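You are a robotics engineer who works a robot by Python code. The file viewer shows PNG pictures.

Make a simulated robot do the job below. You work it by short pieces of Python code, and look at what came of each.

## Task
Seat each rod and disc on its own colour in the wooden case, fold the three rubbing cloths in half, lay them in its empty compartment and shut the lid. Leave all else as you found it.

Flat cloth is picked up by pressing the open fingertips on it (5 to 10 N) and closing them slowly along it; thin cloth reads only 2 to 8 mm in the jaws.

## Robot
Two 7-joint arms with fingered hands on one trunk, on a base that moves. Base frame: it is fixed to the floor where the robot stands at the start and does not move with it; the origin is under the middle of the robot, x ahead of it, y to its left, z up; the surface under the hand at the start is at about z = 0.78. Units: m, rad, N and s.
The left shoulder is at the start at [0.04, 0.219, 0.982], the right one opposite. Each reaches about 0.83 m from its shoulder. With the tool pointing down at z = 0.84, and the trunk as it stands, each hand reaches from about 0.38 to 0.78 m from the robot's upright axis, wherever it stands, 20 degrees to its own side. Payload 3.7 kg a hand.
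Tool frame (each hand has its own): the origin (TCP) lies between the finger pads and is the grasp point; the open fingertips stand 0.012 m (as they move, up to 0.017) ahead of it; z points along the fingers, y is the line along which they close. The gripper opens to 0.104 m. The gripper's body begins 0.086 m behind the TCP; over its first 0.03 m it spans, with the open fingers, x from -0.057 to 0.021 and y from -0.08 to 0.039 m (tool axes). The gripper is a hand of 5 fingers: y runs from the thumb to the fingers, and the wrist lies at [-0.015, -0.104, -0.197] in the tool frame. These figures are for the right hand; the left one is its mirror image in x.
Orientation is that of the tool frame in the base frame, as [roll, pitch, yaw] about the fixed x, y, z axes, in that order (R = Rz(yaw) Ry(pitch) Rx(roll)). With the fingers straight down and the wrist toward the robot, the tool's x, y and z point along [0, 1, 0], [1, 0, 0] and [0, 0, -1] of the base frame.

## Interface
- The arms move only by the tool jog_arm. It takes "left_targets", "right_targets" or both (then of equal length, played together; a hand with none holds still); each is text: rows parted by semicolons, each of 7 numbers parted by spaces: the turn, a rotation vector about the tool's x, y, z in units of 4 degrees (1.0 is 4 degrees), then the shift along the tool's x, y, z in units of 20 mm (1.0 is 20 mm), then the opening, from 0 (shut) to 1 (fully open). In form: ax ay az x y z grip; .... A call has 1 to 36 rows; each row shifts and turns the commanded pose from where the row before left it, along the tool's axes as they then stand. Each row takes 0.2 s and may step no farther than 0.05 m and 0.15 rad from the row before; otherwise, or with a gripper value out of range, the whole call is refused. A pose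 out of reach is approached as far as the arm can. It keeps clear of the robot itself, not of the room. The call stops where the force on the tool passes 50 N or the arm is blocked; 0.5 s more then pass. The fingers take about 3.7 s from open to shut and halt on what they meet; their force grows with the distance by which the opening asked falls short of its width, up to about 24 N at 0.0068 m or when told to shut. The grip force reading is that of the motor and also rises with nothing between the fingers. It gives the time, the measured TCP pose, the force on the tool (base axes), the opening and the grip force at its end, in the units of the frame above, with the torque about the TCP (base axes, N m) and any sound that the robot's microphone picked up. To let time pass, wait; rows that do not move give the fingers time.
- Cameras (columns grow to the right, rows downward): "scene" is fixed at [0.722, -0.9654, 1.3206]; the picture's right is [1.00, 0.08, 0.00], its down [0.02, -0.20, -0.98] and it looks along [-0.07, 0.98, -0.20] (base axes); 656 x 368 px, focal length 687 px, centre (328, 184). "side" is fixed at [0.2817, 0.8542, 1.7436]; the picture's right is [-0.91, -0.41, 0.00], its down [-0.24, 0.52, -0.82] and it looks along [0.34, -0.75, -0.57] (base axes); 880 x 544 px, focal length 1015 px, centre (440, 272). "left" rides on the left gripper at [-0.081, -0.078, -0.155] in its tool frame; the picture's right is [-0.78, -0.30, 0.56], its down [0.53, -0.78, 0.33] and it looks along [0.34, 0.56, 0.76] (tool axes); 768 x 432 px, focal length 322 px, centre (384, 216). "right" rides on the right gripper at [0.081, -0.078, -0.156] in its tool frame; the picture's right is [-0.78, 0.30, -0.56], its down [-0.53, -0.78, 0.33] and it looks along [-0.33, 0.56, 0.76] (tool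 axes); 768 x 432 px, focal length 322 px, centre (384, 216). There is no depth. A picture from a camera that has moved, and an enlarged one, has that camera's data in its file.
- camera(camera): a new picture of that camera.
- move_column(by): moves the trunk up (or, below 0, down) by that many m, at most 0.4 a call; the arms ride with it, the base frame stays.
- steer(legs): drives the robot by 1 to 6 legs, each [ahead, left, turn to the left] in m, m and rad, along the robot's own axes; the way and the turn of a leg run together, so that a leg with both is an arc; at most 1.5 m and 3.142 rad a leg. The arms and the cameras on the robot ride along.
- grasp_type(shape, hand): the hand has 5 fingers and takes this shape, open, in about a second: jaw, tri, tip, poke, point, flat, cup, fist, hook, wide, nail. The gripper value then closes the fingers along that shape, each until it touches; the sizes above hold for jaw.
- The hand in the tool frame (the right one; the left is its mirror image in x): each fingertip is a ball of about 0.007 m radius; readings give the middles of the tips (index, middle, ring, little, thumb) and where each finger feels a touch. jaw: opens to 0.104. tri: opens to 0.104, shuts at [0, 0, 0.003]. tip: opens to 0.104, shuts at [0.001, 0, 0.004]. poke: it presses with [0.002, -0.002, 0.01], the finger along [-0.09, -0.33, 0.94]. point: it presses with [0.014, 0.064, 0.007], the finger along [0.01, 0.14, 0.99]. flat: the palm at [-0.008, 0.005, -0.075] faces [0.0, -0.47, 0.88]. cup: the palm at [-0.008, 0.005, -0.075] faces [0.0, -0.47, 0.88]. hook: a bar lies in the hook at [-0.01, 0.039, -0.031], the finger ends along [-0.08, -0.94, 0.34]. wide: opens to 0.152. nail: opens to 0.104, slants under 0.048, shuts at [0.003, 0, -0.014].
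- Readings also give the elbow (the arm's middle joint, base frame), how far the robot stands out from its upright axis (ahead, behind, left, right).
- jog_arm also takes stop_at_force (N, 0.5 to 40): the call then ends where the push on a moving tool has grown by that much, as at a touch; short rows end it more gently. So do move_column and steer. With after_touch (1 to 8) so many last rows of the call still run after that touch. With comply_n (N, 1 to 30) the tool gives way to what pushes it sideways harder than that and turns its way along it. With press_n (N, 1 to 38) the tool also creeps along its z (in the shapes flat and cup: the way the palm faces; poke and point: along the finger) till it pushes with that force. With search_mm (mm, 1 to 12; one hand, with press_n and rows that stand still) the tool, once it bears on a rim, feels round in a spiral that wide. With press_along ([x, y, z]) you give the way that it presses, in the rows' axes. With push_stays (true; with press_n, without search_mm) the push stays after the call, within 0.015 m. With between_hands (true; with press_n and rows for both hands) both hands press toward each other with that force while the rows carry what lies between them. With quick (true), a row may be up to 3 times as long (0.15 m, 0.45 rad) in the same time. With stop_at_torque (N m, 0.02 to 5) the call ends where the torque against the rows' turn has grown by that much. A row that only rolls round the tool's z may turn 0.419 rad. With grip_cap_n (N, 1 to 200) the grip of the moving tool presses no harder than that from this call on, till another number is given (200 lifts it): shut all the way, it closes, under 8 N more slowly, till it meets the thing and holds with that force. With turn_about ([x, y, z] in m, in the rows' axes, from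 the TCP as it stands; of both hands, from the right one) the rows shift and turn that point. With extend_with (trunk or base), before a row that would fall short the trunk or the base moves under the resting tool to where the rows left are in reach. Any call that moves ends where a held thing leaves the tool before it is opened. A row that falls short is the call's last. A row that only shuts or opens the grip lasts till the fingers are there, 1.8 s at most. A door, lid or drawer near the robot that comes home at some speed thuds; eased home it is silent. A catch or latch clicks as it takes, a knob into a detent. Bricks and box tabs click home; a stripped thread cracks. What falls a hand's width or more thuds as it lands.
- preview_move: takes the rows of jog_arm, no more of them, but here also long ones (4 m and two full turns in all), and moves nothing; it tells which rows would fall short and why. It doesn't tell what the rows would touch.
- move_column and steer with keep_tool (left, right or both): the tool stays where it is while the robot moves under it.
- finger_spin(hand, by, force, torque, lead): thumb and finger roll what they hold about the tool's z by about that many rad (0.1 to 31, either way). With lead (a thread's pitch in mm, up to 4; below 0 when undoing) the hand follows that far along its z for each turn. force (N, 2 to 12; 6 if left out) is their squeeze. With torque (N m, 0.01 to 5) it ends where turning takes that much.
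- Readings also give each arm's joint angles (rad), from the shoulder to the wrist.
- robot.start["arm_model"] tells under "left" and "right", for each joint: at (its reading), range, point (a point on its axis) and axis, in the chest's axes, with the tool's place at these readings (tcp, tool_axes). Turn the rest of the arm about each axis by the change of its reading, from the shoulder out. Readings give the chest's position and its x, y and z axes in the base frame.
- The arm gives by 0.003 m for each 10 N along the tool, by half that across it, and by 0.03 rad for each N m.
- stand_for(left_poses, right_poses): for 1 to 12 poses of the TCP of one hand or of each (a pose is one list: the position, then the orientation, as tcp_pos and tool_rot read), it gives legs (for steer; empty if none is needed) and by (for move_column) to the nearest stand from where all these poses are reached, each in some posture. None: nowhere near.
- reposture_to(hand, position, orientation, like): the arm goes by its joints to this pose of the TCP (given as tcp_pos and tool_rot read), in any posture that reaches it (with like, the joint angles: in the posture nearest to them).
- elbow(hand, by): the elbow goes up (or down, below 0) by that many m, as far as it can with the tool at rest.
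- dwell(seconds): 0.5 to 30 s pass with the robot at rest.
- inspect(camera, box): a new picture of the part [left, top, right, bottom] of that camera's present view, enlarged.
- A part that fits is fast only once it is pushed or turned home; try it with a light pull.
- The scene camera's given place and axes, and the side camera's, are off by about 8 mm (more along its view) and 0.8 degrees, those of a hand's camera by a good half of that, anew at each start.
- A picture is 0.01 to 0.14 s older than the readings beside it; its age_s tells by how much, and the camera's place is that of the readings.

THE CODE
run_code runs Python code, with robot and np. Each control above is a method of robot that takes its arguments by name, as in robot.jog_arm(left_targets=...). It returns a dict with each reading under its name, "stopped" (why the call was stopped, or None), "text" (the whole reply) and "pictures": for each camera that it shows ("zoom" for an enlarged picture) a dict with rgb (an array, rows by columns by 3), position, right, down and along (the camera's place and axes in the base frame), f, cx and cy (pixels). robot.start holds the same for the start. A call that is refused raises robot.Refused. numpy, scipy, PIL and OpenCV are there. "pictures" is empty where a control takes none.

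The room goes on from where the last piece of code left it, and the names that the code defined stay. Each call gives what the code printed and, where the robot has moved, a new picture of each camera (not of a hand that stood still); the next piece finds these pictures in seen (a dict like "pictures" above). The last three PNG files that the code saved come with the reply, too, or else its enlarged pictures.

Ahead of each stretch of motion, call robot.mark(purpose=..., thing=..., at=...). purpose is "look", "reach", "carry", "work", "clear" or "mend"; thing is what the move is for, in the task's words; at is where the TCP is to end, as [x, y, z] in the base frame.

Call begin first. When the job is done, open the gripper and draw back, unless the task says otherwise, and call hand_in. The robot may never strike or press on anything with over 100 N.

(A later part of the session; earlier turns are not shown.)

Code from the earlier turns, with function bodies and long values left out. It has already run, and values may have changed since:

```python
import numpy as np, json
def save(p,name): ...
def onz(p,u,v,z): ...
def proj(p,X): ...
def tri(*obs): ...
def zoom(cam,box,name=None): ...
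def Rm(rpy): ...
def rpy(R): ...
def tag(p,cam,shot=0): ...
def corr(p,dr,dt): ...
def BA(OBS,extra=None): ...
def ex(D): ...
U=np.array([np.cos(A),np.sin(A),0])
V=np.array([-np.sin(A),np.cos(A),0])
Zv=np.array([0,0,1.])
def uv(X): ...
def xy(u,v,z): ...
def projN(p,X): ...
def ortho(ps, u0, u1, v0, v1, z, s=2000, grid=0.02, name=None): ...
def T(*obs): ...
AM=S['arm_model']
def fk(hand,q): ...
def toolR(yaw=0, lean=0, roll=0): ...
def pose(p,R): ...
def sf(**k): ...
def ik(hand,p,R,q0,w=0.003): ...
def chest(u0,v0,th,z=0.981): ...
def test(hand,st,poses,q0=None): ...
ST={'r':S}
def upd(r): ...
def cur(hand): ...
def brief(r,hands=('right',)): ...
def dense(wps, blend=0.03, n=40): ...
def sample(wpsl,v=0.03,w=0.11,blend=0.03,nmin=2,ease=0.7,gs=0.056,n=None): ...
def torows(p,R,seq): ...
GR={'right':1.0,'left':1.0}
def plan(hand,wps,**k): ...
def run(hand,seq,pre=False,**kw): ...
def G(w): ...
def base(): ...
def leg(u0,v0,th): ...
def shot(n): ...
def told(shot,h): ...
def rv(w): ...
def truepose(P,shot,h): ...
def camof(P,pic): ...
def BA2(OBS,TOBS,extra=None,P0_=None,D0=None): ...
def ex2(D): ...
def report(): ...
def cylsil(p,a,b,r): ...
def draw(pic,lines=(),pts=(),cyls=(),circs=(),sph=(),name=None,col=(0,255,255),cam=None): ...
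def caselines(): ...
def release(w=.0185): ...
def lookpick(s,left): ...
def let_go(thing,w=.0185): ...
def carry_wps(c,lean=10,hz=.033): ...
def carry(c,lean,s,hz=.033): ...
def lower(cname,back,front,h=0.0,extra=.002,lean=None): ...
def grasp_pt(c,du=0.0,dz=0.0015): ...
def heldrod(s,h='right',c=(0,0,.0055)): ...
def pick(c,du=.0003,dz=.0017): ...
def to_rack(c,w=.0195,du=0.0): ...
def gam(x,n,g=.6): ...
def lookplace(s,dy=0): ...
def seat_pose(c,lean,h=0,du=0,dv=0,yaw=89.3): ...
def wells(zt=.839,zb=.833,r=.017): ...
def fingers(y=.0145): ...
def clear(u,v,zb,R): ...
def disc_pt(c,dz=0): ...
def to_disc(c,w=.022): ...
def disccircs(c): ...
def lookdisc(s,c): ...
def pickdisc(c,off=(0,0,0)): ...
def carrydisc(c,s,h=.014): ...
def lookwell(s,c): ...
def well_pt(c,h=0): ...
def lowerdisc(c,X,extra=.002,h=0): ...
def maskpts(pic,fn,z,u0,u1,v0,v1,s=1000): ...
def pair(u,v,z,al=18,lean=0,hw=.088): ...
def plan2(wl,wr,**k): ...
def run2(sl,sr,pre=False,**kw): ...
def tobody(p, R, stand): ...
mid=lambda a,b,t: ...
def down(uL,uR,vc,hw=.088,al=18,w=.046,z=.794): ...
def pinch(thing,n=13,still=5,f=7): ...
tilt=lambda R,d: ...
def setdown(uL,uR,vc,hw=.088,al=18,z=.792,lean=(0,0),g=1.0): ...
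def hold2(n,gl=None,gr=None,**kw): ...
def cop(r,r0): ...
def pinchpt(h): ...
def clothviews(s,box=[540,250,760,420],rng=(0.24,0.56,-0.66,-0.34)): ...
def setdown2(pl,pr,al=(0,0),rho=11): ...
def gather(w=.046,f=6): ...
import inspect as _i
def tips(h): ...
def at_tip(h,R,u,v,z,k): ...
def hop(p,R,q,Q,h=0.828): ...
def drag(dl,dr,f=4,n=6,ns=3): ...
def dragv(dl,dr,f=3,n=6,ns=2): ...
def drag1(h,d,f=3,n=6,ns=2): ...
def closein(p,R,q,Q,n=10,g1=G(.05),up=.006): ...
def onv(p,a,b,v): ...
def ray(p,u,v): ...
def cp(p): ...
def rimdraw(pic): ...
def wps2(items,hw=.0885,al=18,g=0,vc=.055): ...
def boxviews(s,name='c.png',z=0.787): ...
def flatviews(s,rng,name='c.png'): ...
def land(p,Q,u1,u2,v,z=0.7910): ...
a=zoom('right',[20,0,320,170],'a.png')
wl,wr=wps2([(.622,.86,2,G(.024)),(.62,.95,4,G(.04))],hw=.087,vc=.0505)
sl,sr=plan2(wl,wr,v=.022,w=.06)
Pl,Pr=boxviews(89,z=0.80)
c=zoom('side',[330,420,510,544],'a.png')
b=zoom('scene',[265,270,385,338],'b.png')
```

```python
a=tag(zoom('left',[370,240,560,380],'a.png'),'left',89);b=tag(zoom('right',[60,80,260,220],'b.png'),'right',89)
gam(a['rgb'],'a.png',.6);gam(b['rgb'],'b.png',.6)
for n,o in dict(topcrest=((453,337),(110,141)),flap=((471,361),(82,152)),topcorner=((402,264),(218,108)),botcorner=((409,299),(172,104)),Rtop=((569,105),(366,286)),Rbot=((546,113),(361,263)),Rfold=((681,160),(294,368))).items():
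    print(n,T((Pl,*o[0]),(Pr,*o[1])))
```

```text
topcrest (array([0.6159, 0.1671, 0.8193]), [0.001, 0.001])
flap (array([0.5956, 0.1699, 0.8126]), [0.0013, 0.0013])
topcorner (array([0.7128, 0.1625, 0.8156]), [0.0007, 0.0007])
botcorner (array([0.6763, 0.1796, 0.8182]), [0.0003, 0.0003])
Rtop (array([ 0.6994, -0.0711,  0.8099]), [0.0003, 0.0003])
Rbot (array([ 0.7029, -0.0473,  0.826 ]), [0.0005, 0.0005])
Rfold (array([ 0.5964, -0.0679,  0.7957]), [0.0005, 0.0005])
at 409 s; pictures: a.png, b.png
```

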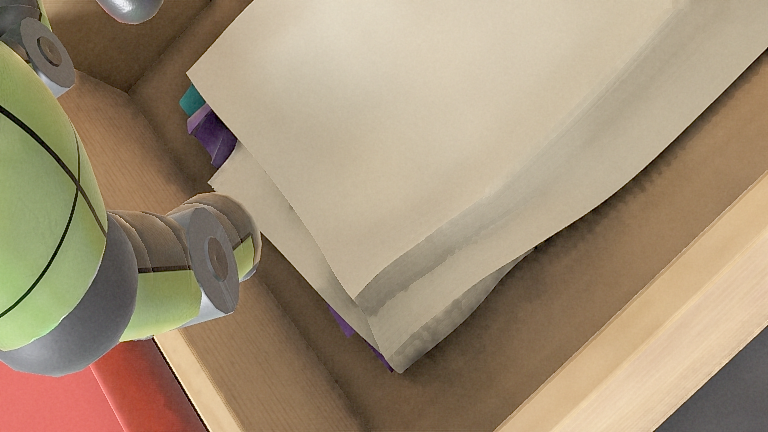

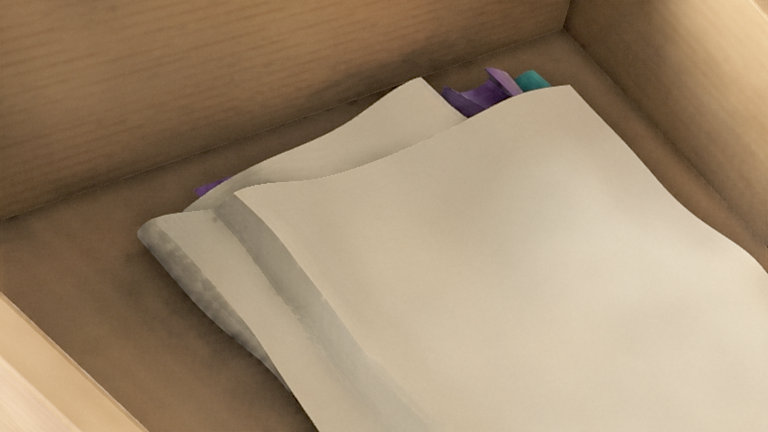

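```python
pl,Rl=cur('left')
Q=toolR(-20,4);q=xy(.630,.136,.8065)
robot.mark(purpose='mend',thing='beige rubbing cloth',at=list(map(float,q)))
seq=plan('left',[(q+[0,0,.03],Q,G(.046)),(q,Q,G(.046))],v=.02,blend=.01)
r=run('left',seq)
print([t.round(4) for t in tips('left')])
shot(90)
a=zoom('left',[250,130,560,380],'a.png');b=zoom('right',[40,60,300,240],'b.png');c=zoom('scene',[255,270,375,338],'c.png')
gam(a['rgb'],'a.png',.6);gam(b['rgb'],'b.png',.6);gam(c['rgb'],'c.png',.6)
```

```text
stopped: None | t 410.9
left uvz [0.6312 0.1352 0.8064] y [ 0.937 -0.339  0.079] z [ 0.073 -0.029 -0.997] F [-0.2  0.4  0.3] T [-0.06 -0.03 -0.02] open 0.0464 gf 0.0
   left joints allow a turn about the tool's z of: [1.047, -1.571]
[array([0.6596, 0.1256, 0.8052]), array([0.6017, 0.1467, 0.8014])]
at 411 s; pictures: scene, left, side, a.png, b.png, c.png
```

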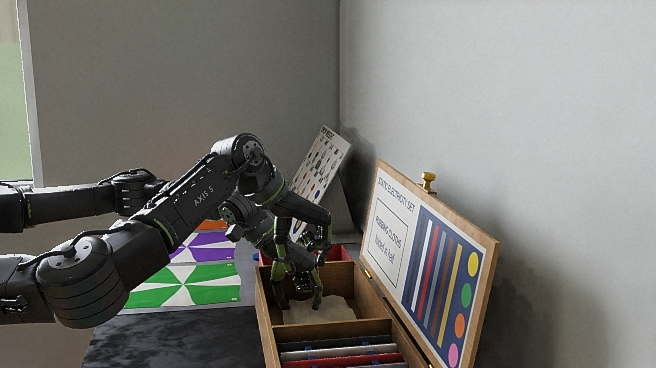

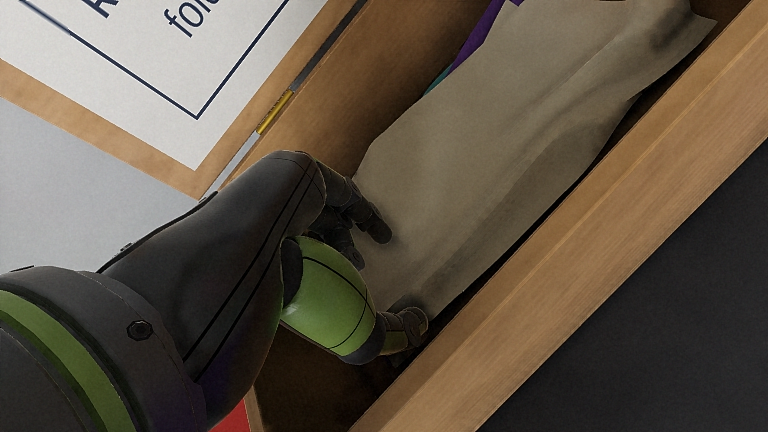

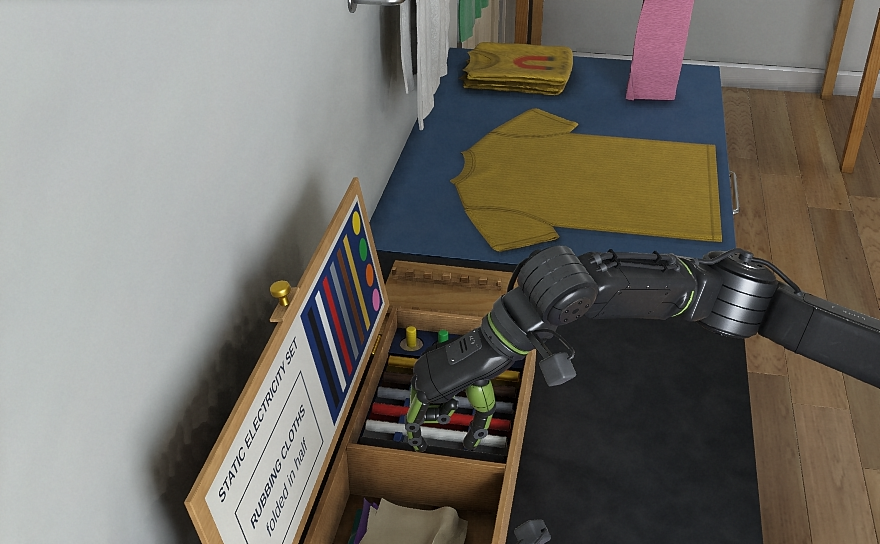

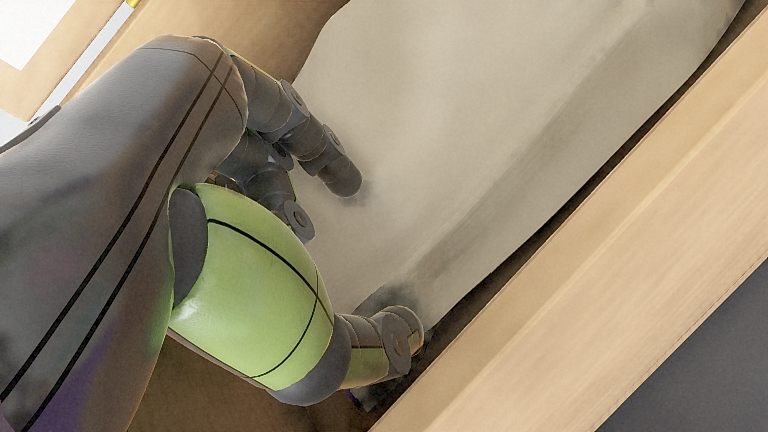

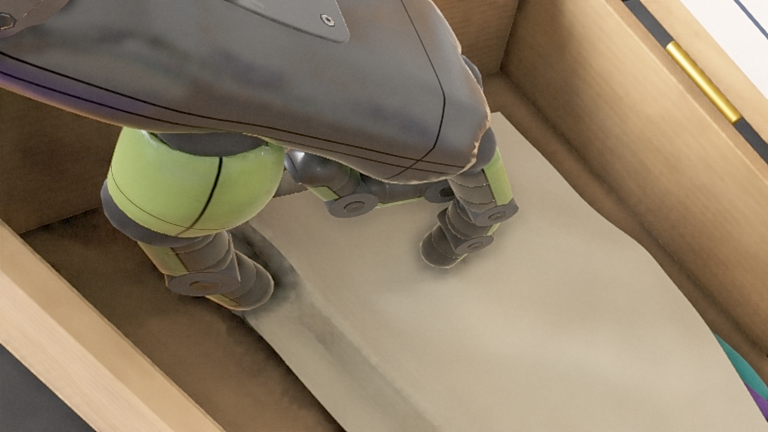

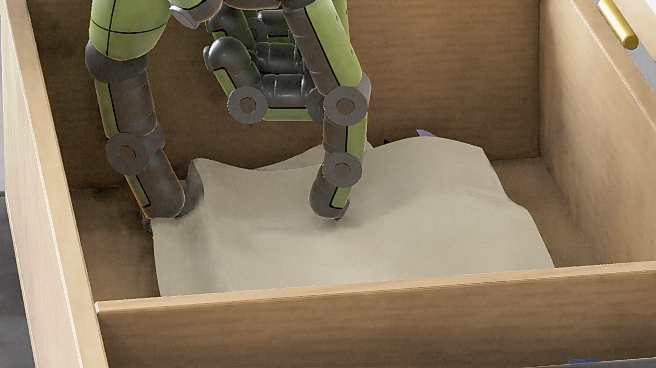

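```python
pl,Rl=cur('left')
Q=toolR(-20,0.5);q=xy(.631,.1355,.8032);q2=xy(.627,.137,.8032);g=GR['left']
seq=[(pl+(q-pl)*.6,mid(Rl,Q,.6),g),(q,Q,g)]+[(q+(q2-q)*(i+1)/4,Q,G(.008)) for i in range(4)]+[(q2,Q,G(.008))]*3
r=run('left',seq)
print([t.round(4) for t in tips('left')])
shot(91)
a=zoom('left',[250,130,560,380],'a.png');b=zoom('right',[40,60,300,240],'b.png');c=zoom('scene',[255,270,375,338],'c.png')
gam(a['rgb'],'a.png',.6);gam(b['rgb'],'b.png',.6);gam(c['rgb'],'c.png',.6)
```

```text
stopped: None | t 413.2
left uvz [0.6271 0.1363 0.8028] y [ 0.94  -0.34   0.006] z [ 0.006 -0.    -1.   ] F [-0.2  0.4  0.6] T [-0.07  0.01 -0.03] open 0.0106 gf 6.6
   left joints allow a turn about the tool's z of: [1.047, -1.571]
[array([0.6329, 0.1326, 0.8008]), array([0.619 , 0.1388, 0.8016])]
at 413 s; pictures: scene, left, side, a.png, b.png, c.png
```

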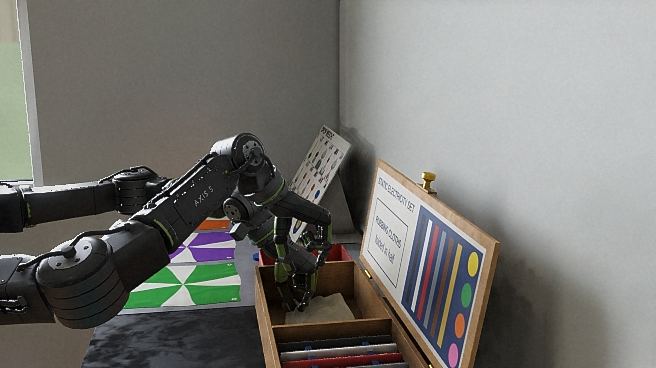

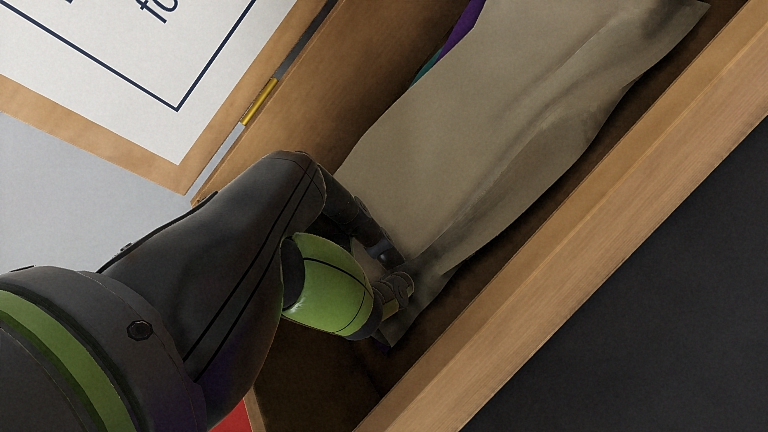

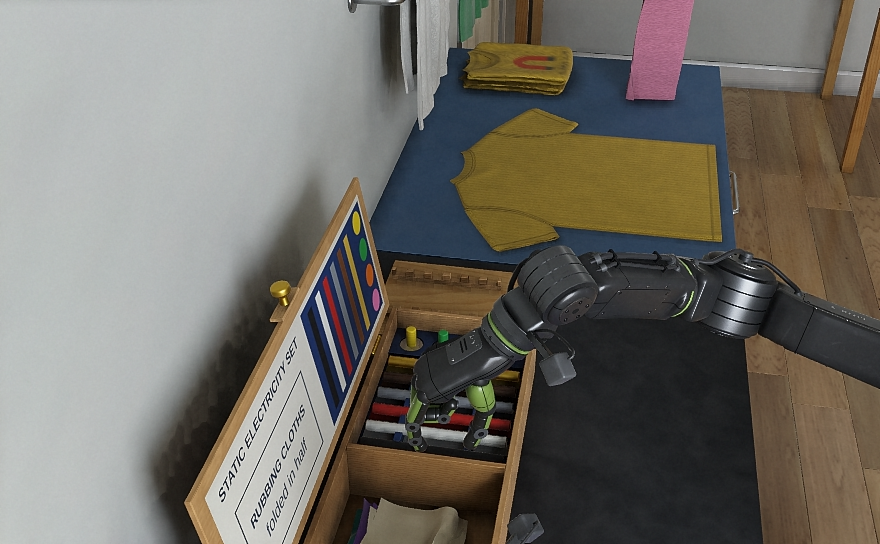

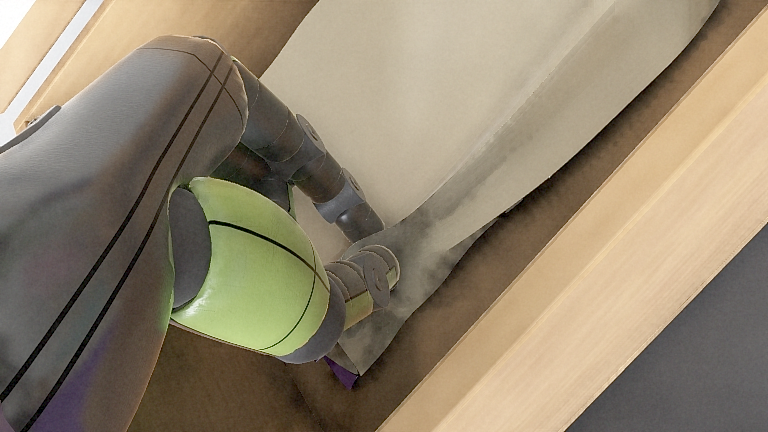

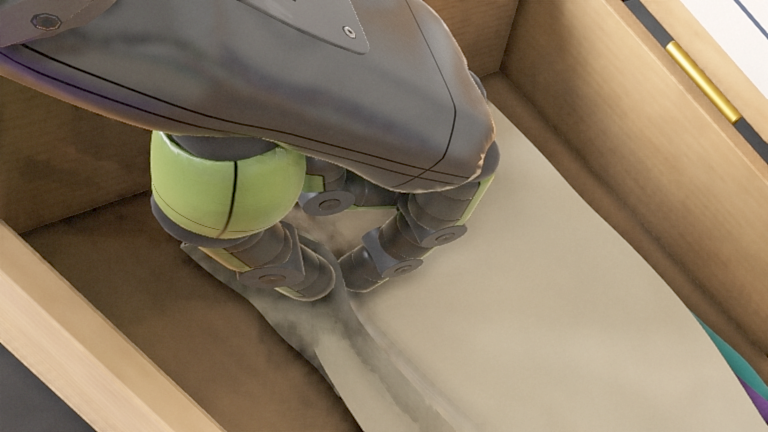

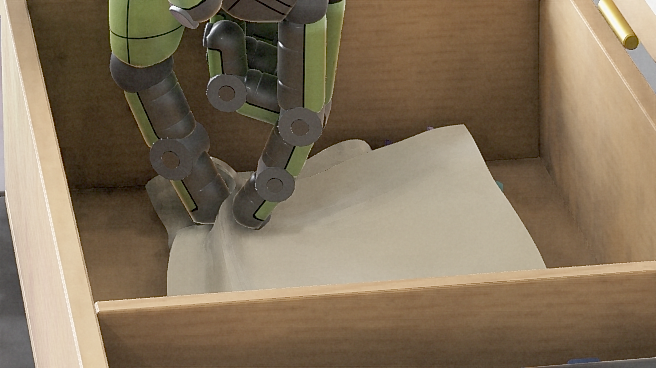

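```python
pl,Rl=cur('left')
Q=toolR(-18,-11);q=xy(.603,.141,.8035)
seq=plan('left',[(q,Q,GR['left'])],v=.006,w=.04)
r=run('left',seq,stop_at_force=3)
print([t.round(4) for t in tips('left')])
shot(92)
a=zoom('left',[250,130,560,380],'a.png');b=zoom('right',[40,60,300,240],'b.png');c=zoom('scene',[255,270,375,338],'c.png')
gam(a['rgb'],'a.png',.6);gam(b['rgb'],'b.png',.6);gam(c['rgb'],'c.png',.6)
```

```text
stopped: None | t 414.9
left uvz [0.6029 0.1415 0.804 ] y [ 0.932 -0.309 -0.187] z [-0.179  0.057 -0.982] F [0.3 0.2 0.8] T [-0.06 -0.04 -0.02] open 0.0096 gf 4.8
   left joints allow a turn about the tool's z of: [0.873, -1.396]
[array([0.6108, 0.1371, 0.7993]), array([0.5921, 0.1445, 0.8038])]
at 415 s; pictures: scene, left, side, a.png, b.png, c.png
```

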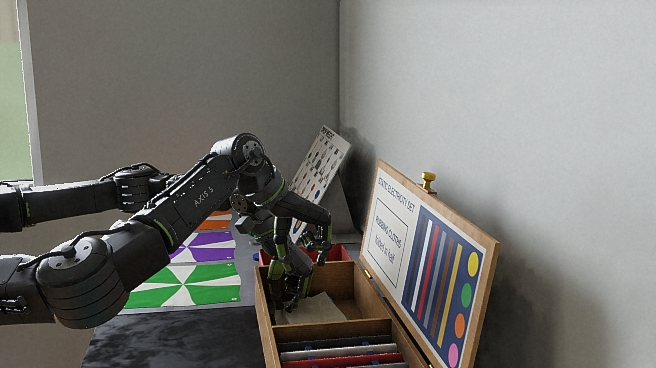

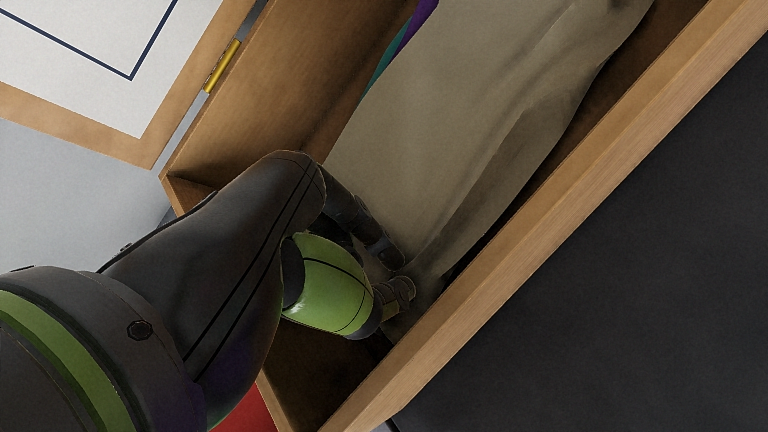

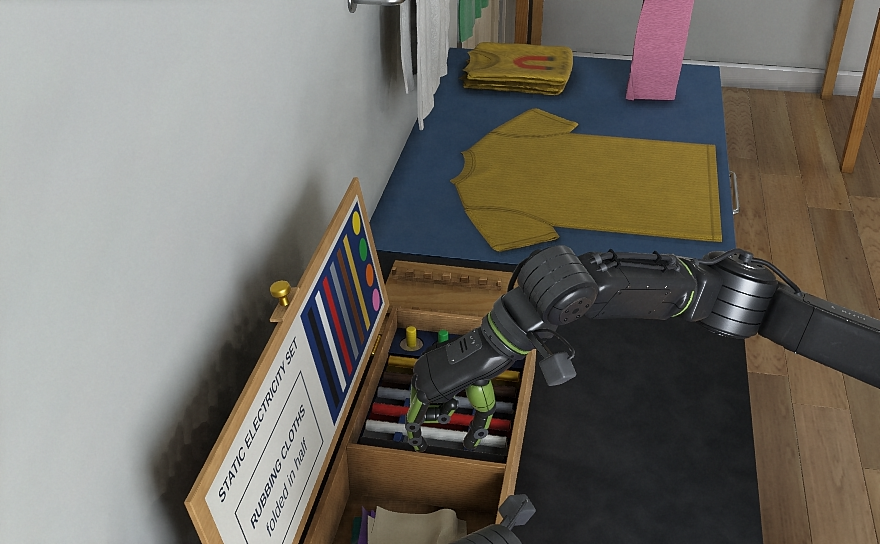

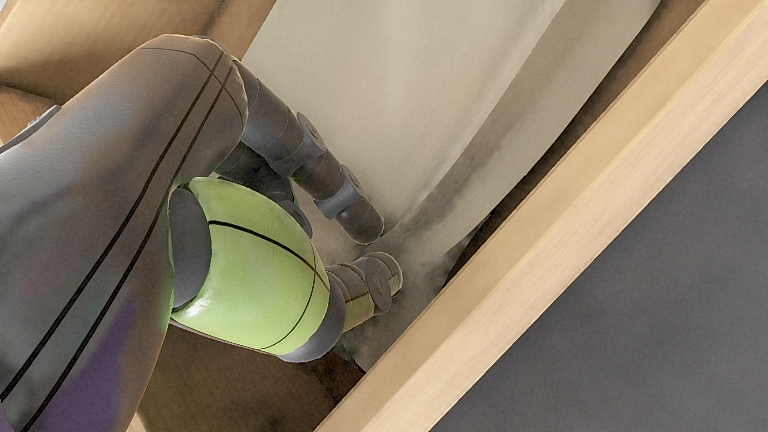

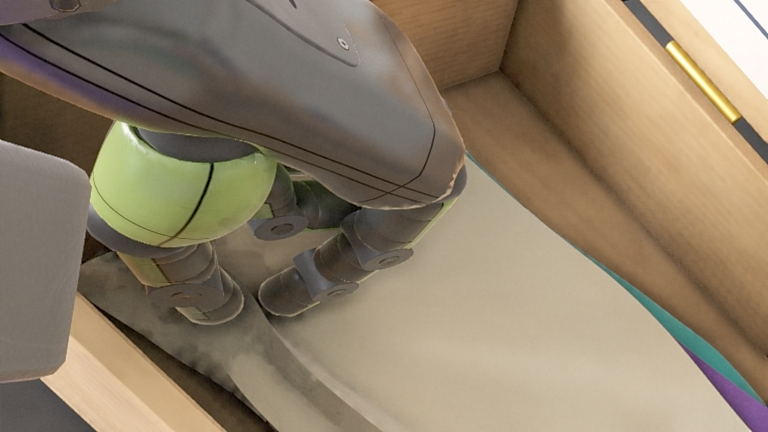

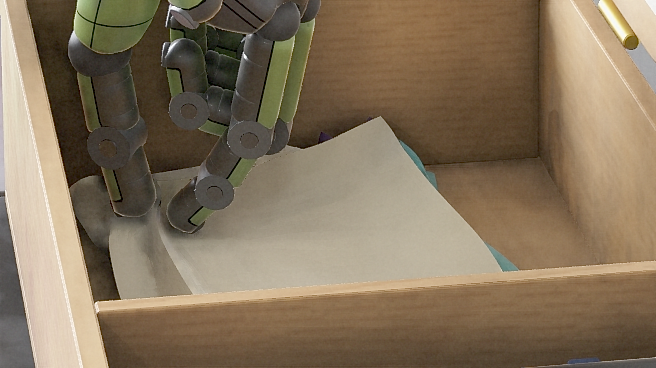

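```python
pl,Rl=cur('left')
robot.mark(purpose='clear',thing='beige rubbing cloth',at=list(map(float,xy(0.62,0.138,0.95))))
seq=plan('left',[(xy(.609,.140,.812),toolR(-18,-9),G(.022)),(xy(.612,.139,.86),toolR(-18,-4),G(.026)),(xy(.62,.138,.95),toolR(-18,4),G(.04))],v=.018,w=.05,blend=.005)
seq=[(pl+U*.002*(i+1)+Zv*.001*(i+1),Rl,GR['left']+(G(.022)-GR['left'])*(i+1)/2) for i in range(2)]+[(p,R,max(g,G(.022))) for p,R,g in seq[1:]]
r=run('left',seq)
shot(93);Pl,Pr=boxviews(93,z=0.805)
a=tag(zoom('left',[370,240,560,380],'a.png'),'left',93);b=tag(zoom('right',[40,80,260,230],'b.png'),'right',93)
gam(a['rgb'],'a.png',.6);gam(b['rgb'],'b.png',.6)
```

```text
stopped: None | t 417.7
left uvz [0.6206 0.1384 0.9503] y [ 0.951 -0.303  0.063] z [ 0.06  -0.017 -0.998] F [-0.2  0.1  0. ] T [-0.04 -0.02 -0.02] open 0.0403 gf 0.0
   left joints allow a turn about the tool's z of: [1.047, -1.571]
at 418 s; pictures: scene, left, side, c.png, a.png, b.png
```

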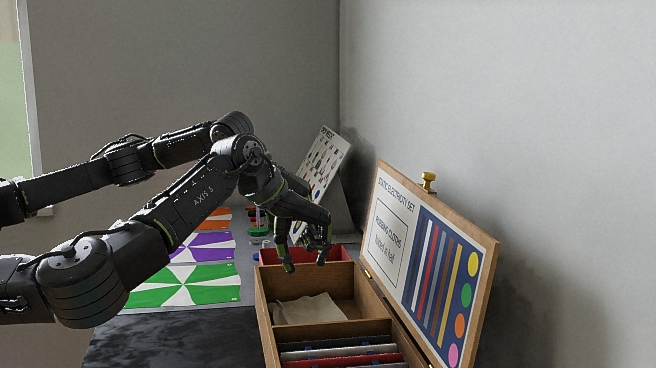

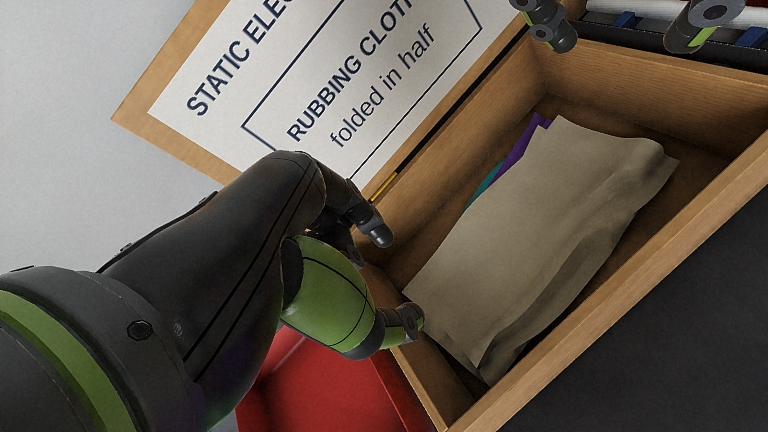

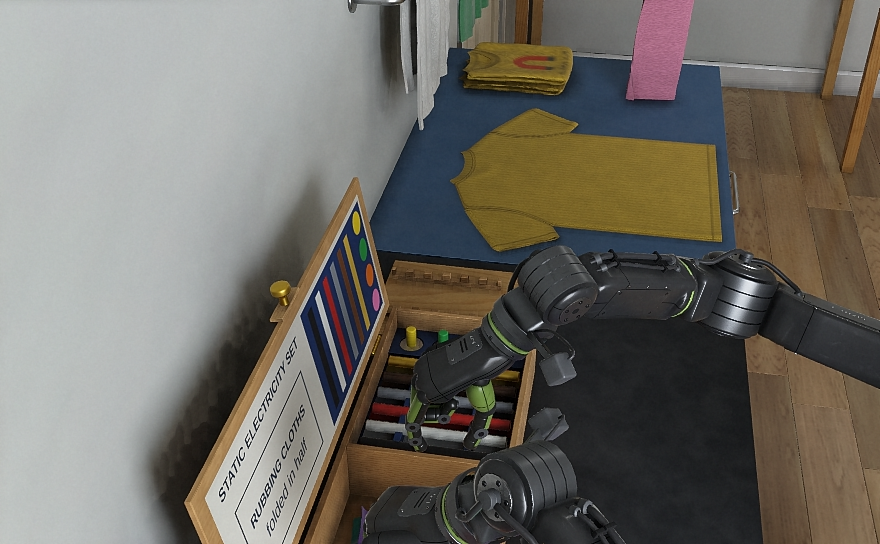

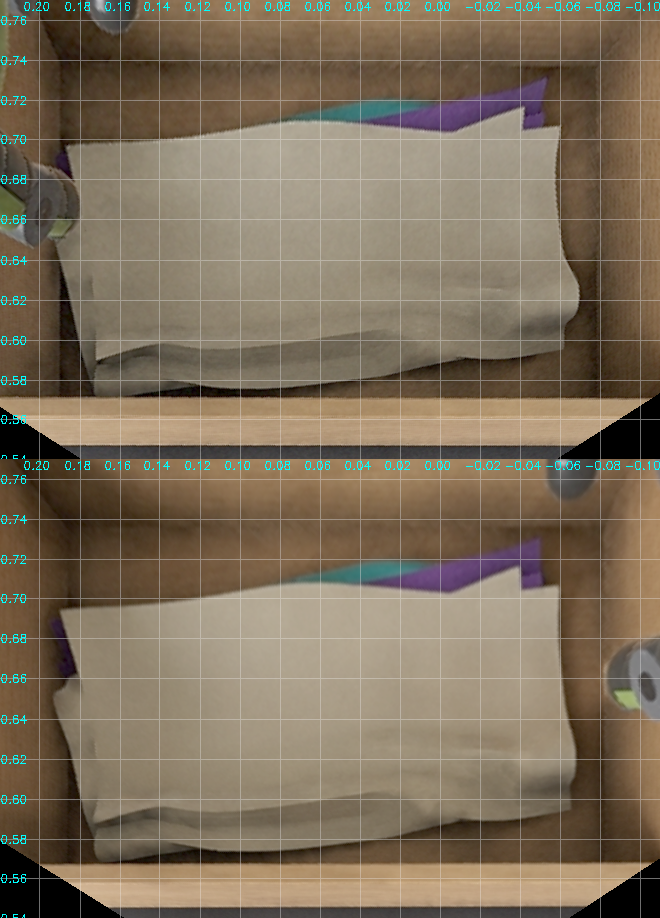

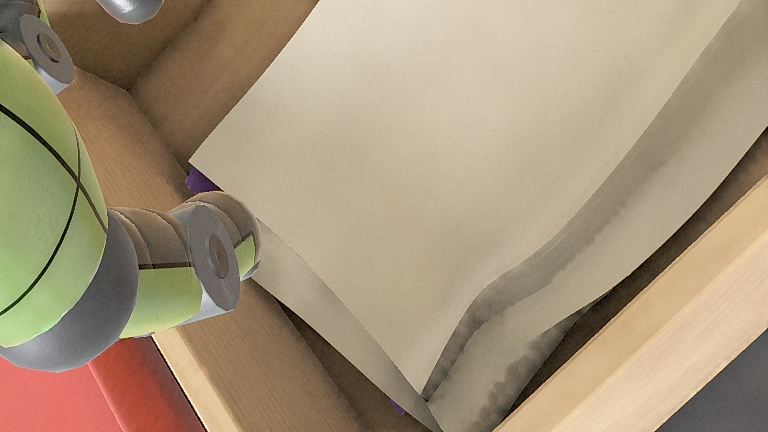

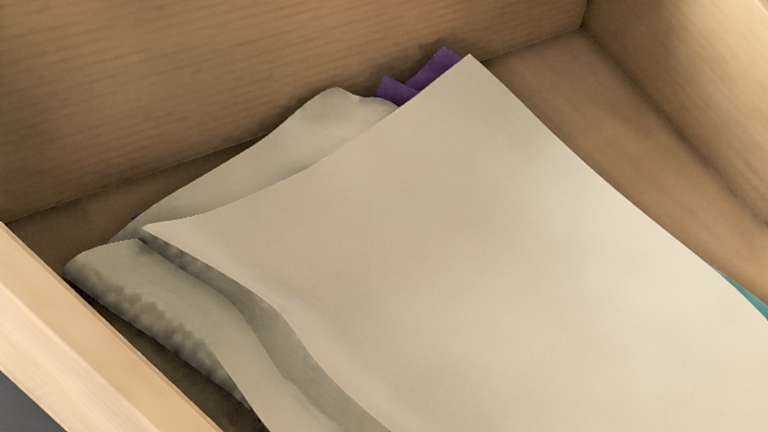

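```python
ka=tag(zoom('right',[610,40,770,150],'a.png'),'right',93);kb=tag(zoom('scene',[375,155,485,217],'b.png'),'scene');kc=tag(zoom('side',[215,255,362,346],'c.png'),'side')
```

```text
Traceback (most recent call last):
  File "code146", line 1, in <module>
    ka=tag(zoom('right',[610,40,770,150],'a.png'),'right',93);kb=tag(zoom('scene',[375,155,485,217],'b.png'),'scene');kc=tag(zoom('side',[215,255,362,346],'c.png'),'side')
           ~~~~^^^^^^^^^^^^^^^^^^^^^^^^^^^^^^^^^^
  File "code2", line 19, in zoom
    z=robot.inspect(camera=cam,box=box)['pictures']['zoom']
      ~~~~~~~~~~~~~^^^^^^^^^^^^^^^^^^^^
Refused: 770 is not a number from 0 to 768
at 418 s; pictures: none, as the robot has not moved
```

```python
ka=tag(zoom('right',[608,40,768,150],'a.png'),'right',93);kb=tag(zoom('scene',[375,155,485,217],'b.png'),'scene');kc=tag(zoom('side',[215,255,362,346],'c.png'),'side')
```

```text
at 418 s; pictures: a.png, b.png, c.png
```

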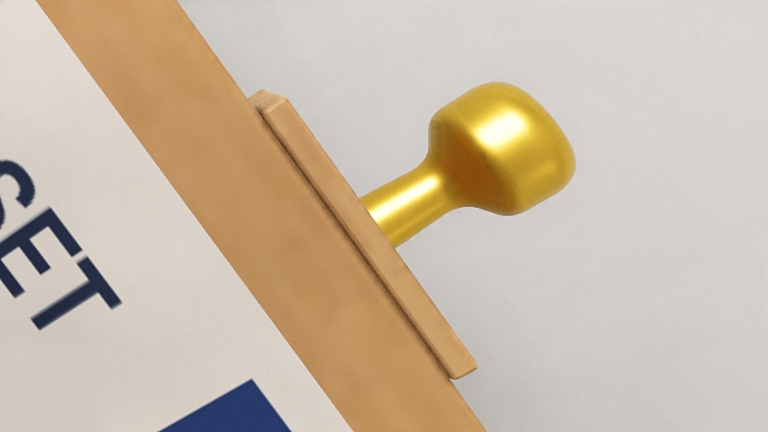

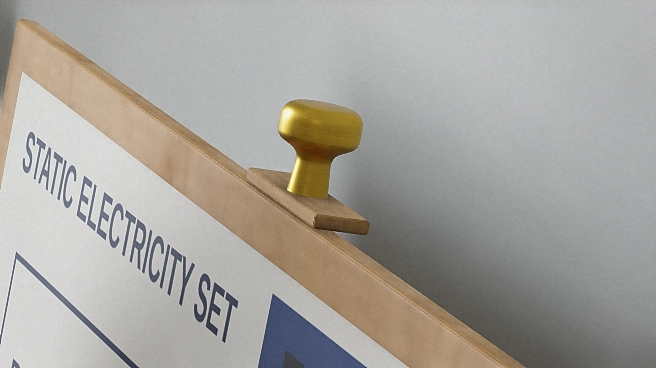

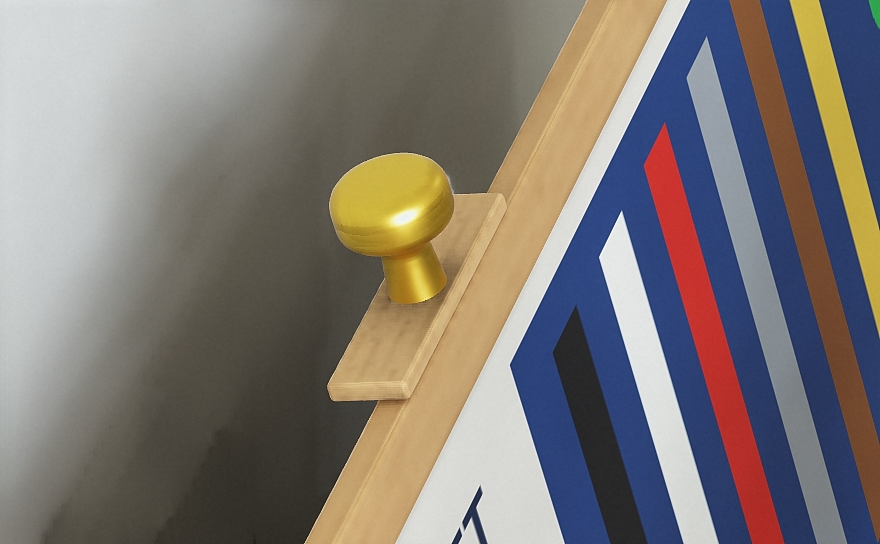

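```python
print('head',T((ka,503,149),(kb,320,127),(kc,392,204)))
print('stem base',T((kb,308,189),(kc,416,283)))
for p,w in((kb,83),(kc,124)):
    q=cp(p);d=np.linalg.norm(xy(.813,-.085,1.098)-q['position']);print('head dia',w*d/q['f'])
ha=tag(zoom('left',[345,160,425,215],'a.png'),'left',93);hb=tag(zoom('right',[260,65,345,125],'b.png'),'right',93);hc=tag(zoom('scene',[335,250,405,295],'c.png'),'scene')
```

```text
head (array([ 0.8131, -0.0844,  1.0977]), [0.0004, 0.0004, 0.0003])
stem base (array([ 0.8102, -0.0846,  1.0803]), [0.0004, 0.0004])
head dia 0.022431602253630348
head dia 0.0228192052870771
at 418 s; pictures: a.png, b.png, c.png
```

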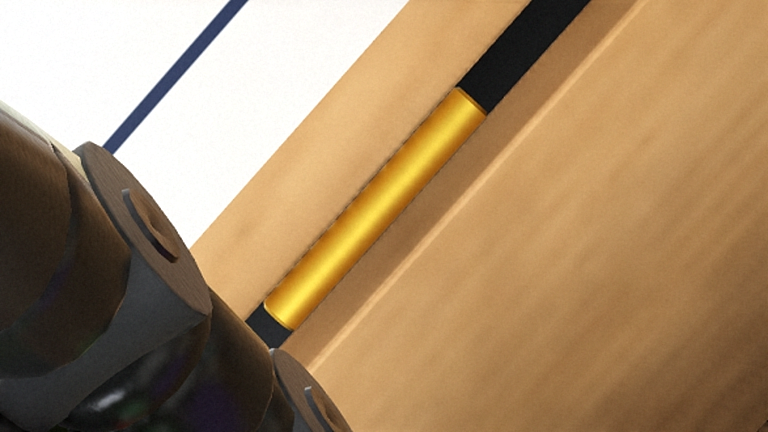

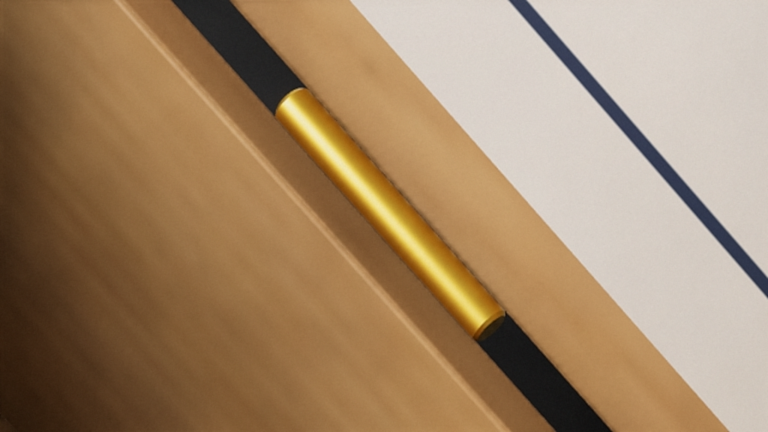

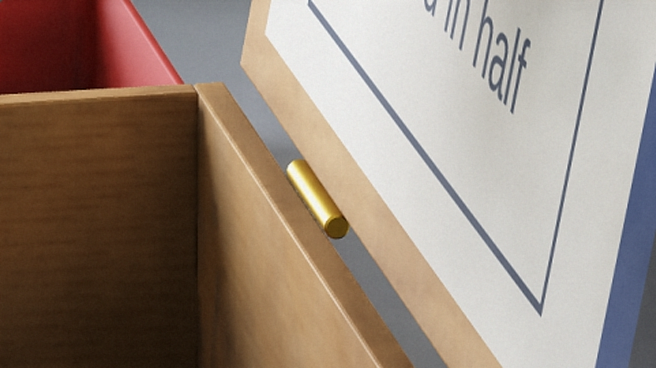

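```python
print(T((ha,473,101),(hb,490,324),(hc,336,227)));print(T((ha,279,316),(hb,290,102),(hc,296,169)))
print(ST['r']['text'])
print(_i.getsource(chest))
```

```text
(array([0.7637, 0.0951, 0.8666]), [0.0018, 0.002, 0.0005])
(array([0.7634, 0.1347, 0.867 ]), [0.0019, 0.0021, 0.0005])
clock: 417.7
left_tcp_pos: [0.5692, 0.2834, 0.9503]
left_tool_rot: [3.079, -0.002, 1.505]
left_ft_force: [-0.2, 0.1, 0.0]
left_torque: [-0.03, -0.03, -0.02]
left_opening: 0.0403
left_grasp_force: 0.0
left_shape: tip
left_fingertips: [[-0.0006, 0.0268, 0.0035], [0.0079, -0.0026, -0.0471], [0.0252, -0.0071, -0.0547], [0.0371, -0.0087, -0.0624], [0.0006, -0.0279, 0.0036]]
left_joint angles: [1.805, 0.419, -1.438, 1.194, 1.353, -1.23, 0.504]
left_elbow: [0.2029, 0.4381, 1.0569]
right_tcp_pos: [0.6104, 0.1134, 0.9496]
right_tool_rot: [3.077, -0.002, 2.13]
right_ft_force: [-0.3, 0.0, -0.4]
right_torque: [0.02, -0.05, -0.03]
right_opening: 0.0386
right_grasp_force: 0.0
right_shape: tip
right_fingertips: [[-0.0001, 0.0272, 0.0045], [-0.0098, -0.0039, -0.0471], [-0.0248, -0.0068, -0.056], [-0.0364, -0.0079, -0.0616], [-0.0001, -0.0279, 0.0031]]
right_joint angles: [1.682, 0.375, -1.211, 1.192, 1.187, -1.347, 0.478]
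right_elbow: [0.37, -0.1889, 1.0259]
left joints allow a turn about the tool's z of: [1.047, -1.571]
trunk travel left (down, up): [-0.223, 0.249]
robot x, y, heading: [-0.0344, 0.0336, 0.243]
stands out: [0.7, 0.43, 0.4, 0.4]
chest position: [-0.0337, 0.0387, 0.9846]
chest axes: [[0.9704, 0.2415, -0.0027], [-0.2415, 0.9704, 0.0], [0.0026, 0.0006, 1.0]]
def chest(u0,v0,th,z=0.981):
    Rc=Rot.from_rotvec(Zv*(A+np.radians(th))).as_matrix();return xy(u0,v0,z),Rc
at 418 s; pictures: none, as the robot has not moved
```

```python
HU,HZ=0.7635,0.8667;KR=0.2363;KA0=-12.1;KV=-0.0844
def knob(a): t=np.radians(KA0+a);return xy(HU-KR*np.sin(t),KV,HZ+KR*np.cos(t))
def sideR(ys,pitch):
    t=np.radians(pitch);z=U*np.cos(t)-Zv*np.sin(t);y=ys*V;return np.array([np.cross(y,z),y,z]).T
def pathtest(hand,st,ys,p0,p1,zc=0.9846,verbose=False):
    c,Rc=chest(*st,z=zc);q=np.array(ST['r'][hand+'_joint angles'])
    b,th=base();c0,R0=chest(b[0],b[1],th,z=0.9846);pc,Rcur=cur(hand)
    pb,Rb=R0.T@(pc-c0),R0.T@Rcur
    Rg=sideR(ys,p0);pg=knob(0)-Rg[:,2]*.06
    L=[(pb+(Rc.T@(pg-c)-pb)*t,mid(Rb,Rc.T@Rg,t)) for t in np.linspace(.1,1,8)]
    L+=[(Rc.T@(knob(a)-c),Rc.T@sideR(ys,p0+(p1-p0)*a/100)) for a in np.linspace(0,100,9)]
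    E=[];Qs=[];RR=[]
    for p_,R_ in L:
        q,e,er=ik(hand,p_,R_,q);E.append(e+er*.2);Qs.append(q);pts=fk(hand,q)[2];RR.append(np.linalg.norm(pts[5]-pts[1]))
        if verbose: print('%.1f'%(E[-1]*1e3),q.round(2),'reach %.3f'%RR[-1],'elb',uv(Rc@pts[3]+c).round(2),'wr',uv(Rc@pts[5]+c).round(2))
    lo,hi=np.array(AM[hand]['range']).T;Qs=np.array(Qs)
    return max(E)*1e3,max(RR),np.minimum(Qs-lo,hi-Qs).min(0).round(2)
for hand,ys,sts in (('right',-1,[(-.025,.04,0),(-.01,.2,0),(-.03,.12,20),(-.04,.1,30),(-.04,.04,35)]),('right',1,[(-.025,.04,0),(-.005,.04,0),(-.03,0,15),(-.04,-.05,25)]),('left',1,[(-.01,-.35,0),(-.04,-.25,-30)])):
    for st in sts:
        for zc in(0.9846,1.10):
            e,rr,m=pathtest(hand,st,ys,10,20,zc);print(hand,ys,st,zc,'err %.1f reach %.3f'%(e,rr),m)
```

```text
right -1 (-0.025, 0.04, 0) 0.9846 err 40.7 reach 0.611 [1.22 0.17 1.37 0.1  1.78 0.   0.3 ]
right -1 (-0.025, 0.04, 0) 1.1 err 26.2 reach 0.611 [1.33 0.15 1.37 0.1  1.79 0.   0.12]
right -1 (-0.01, 0.2, 0) 0.9846 err 0.0 reach 0.604 [1.3  0.51 1.38 0.32 1.77 0.03 0.28]
right -1 (-0.01, 0.2, 0) 1.1 err 0.0 reach 0.589 [1.34 0.59 1.38 0.42 1.78 0.19 0.15]
right -1 (-0.03, 0.12, 20) 0.9846 err 43.8 reach 0.559 [1.03 0.91 0.85 0.14 1.8  0.   0.  ]
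right -1 (-0.03, 0.12, 20) 1.1 err 0.0 reach 0.543 [1.35 0.92 1.38 0.28 1.82 0.   0.25]
right -1 (-0.04, 0.1, 30) 0.9846 err 52.5 reach 0.537 [0.71 0.94 0.53 0.05 1.82 0.   0.  ]
right -1 (-0.04, 0.1, 30) 1.1 err 0.0 reach 0.521 [1.13 0.95 1.38 0.21 1.83 0.   0.27]
right -1 (-0.04, 0.04, 35) 0.9846 err 0.0 reach 0.534 [1.33 0.71 1.39 0.13 1.83 0.   0.49]
right -1 (-0.04, 0.04, 35) 1.1 err 0.0 reach 0.518 [1.15 0.88 1.38 0.23 1.85 0.   0.28]
right 1 (-0.025, 0.04, 0) 0.9846 err 20.2 reach 0.611 [1.18 0.46 1.25 0.1  0.88 0.73 0.58]
right 1 (-0.025, 0.04, 0) 1.1 err 0.0 reach 0.610 [1.28 0.51 1.18 0.24 0.94 0.74 0.47]
right 1 (-0.005, 0.04, 0) 0.9846 err 0.0 reach 0.610 [1.22 0.52 1.29 0.24 1.09 0.72 0.72]
right 1 (-0.005, 0.04, 0) 1.1 err 0.0 reach 0.590 [1.28 0.69 1.12 0.39 1.04 0.74 0.79]
right 1 (-0.03, 0, 15) 0.9846 err 0.0 reach 0.580 [1.21 0.79 1.28 0.21 1.25 0.7  1.17]
right 1 (-0.03, 0, 15) 1.1 err 0.0 reach 0.559 [1.28 0.8  1.05 0.28 1.15 0.71 1.17]
right 1 (-0.04, -0.05, 25) 0.9846 err 0.0 reach 0.559 [1.19 0.81 1.22 0.13 1.39 0.68 1.45]
right 1 (-0.04, -0.05, 25) 1.1 err 0.0 reach 0.537 [1.27 0.82 1.05 0.21 1.41 0.7  1.6 ]
left 1 (-0.01, -0.35, 0) 0.9846 err 0.0 reach 0.605 [1.18 0.5  1.13 0.33 1.6  0.   0.  ]
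left 1 (-0.01, -0.35, 0) 1.1 err 0.0 reach 0.590 [1.2  0.59 1.14 0.43 1.62 0.11 0.  ]
left 1 (-0.04, -0.25, -30) 0.9846 err 61.9 reach 0.541 [0.75 0.89 0.6  0.06 1.67 0.   0.  ]
left 1 (-0.04, -0.25, -30) 1.1 err 19.1 reach 0.525 [1.18 1.02 1.14 0.23 1.69 0.   0.  ]
at 418 s; pictures: none, as the robot has not moved
```

```python
Rk=sideR(1,14);pre=knob(0)-Rk[:,2]*.045
robot.mark(purpose='reach',thing='lid',at=list(map(float,knob(0))))
print(pathtest('right',(-.025,.03,14),1,14,14,verbose=True))
r=upd(robot.steer(legs=[leg(-0.025,0.03,14)]));brief(r,('left','right'));print(base())
(pl,Rl),(pr,Rr)=cur('left'),cur('right')
restL=xy(.34,.40,.99);RestL=toolR(4,10)
m1=xy(.66,-.02,1.05)
wl=[((pl+restL)/2+[0,0,.01],mid(Rl,RestL,.5),.7),(restL,RestL,1)]
wr=[(m1,mid(Rr,Rk,.62),G(.046)),(pre,Rk,G(.046))]
sl,sr=plan2(wl,wr,v=.025,w=.1,blend=.04)
run2(sl,sr,pre=True)
```

```text
0.0 [ 1.71  0.39 -1.23  1.2   1.16 -1.31  0.34] reach 0.527 elb [ 0.38 -0.2   1.03] wr [0.53 0.02 1.15]
0.0 [ 1.73  0.45 -1.24  1.24  1.12 -1.25  0.17] reach 0.520 elb [ 0.38 -0.22  1.04] wr [0.52 0.   1.16]
0.0 [ 1.75  0.52 -1.25  1.28  1.1  -1.18 -0.01] reach 0.514 elb [ 0.37 -0.24  1.04] wr [ 0.52 -0.02  1.17]
0.0 [ 1.75  0.58 -1.25  1.3   1.1  -1.09 -0.21] reach 0.510 elb [ 0.37 -0.26  1.04] wr [ 0.52 -0.05  1.17]
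0.0 [ 1.75  0.65 -1.24  1.31  1.12 -0.99 -0.44] reach 0.508 elb [ 0.36 -0.28  1.04] wr [ 0.53 -0.08  1.17]
0.0 [ 1.75  0.7  -1.23  1.29  1.18 -0.88 -0.72] reach 0.511 elb [ 0.35 -0.3   1.04] wr [ 0.54 -0.11  1.17]
0.0 [ 1.73  0.74 -1.18  1.24  1.31 -0.78 -1.06] reach 0.520 elb [ 0.35 -0.31  1.03] wr [ 0.55 -0.15  1.17]
0.0 [ 1.7   0.75 -1.09  1.13  1.49 -0.75 -1.5 ] reach 0.536 elb [ 0.35 -0.31  1.02] wr [ 0.57 -0.19  1.17]
0.0 [ 1.7   0.55 -1.    0.7   1.63 -0.75 -1.87] reach 0.587 elb [ 0.37 -0.25  1.03] wr [ 0.63 -0.19  1.16]
0.0 [ 1.66  0.74 -1.05  1.11  1.48 -0.75 -1.53] reach 0.540 elb [ 0.35 -0.31  1.02] wr [ 0.57 -0.19  1.17]
0.0 [ 1.62  0.88 -1.06  1.42  1.35 -0.75 -1.28] reach 0.490 elb [ 0.33 -0.35  1.01] wr [ 0.52 -0.19  1.16]
0.0 [ 1.57  1.01 -1.05  1.68  1.24 -0.76 -1.08] reach 0.438 elb [ 0.31 -0.38  1.  ] wr [ 0.47 -0.19  1.14]
0.0 [ 1.5   1.12 -1.04  1.9   1.13 -0.75 -0.9 ] reach 0.388 elb [ 0.28 -0.41  0.98] wr [ 0.43 -0.19  1.12]
0.0 [ 1.41  1.22 -1.04  2.09  0.98 -0.72 -0.73] reach 0.342 elb [ 0.26 -0.43  0.97] wr [ 0.39 -0.19  1.08]
0.0 [ 1.27  1.3  -1.04  2.23  0.78 -0.66 -0.55] reach 0.305 elb [ 0.24 -0.44  0.97] wr [ 0.37 -0.19  1.04]
0.0 [ 1.11  1.35 -1.05  2.32  0.51 -0.61 -0.36] reach 0.282 elb [ 0.22 -0.45  0.96] wr [ 0.35 -0.19  0.99]
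0.0 [ 0.91  1.35 -1.05  2.33  0.2  -0.56 -0.18] reach 0.279 elb [ 0.21 -0.45  0.94] wr [ 0.34 -0.19  0.94]
(np.float64(0.0017701990972344341), np.float64(0.5866275994743668), array([1.21, 0.8 , 1.32, 0.18, 1.23, 0.7 , 1.13]))
stopped: None | t 419.1
left uvz [0.5788 0.2836 0.9494] y [ 0.996 -0.061  0.063] z [ 0.063 -0.002 -0.998] F [-0.5  0.1 -0.2] T [-0.03 -0.07  0.  ] open 0.0404 gf 0.1
right uvz [0.621  0.1145 0.949 ] y [0.843 0.535 0.063] z [ 0.052  0.034 -0.998] F [-0.7 -0.8 -0.4] T [ 0.11 -0.11  0.  ] open 0.0386 gf 0.0
(array([-0.02252209,  0.03678771]), np.float64(14.576002418001913))
18 rows; every row is in reach
left fingertips at the last pose, as now bent (base frame): [[0.259, 0.478, 0.991], [0.22, 0.474, 1.036], [0.21, 0.489, 1.043], [0.204, 0.499, 1.05], [0.207, 0.462, 0.982]]
right fingertips at the last pose, as now bent (base frame): [[0.764, 0.129, 1.108], [0.726, 0.088, 1.129], [0.722, 0.084, 1.147], [0.719, 0.082, 1.16], [0.776, 0.076, 1.108]]
at 419 s; pictures: scene, right, left, side
```

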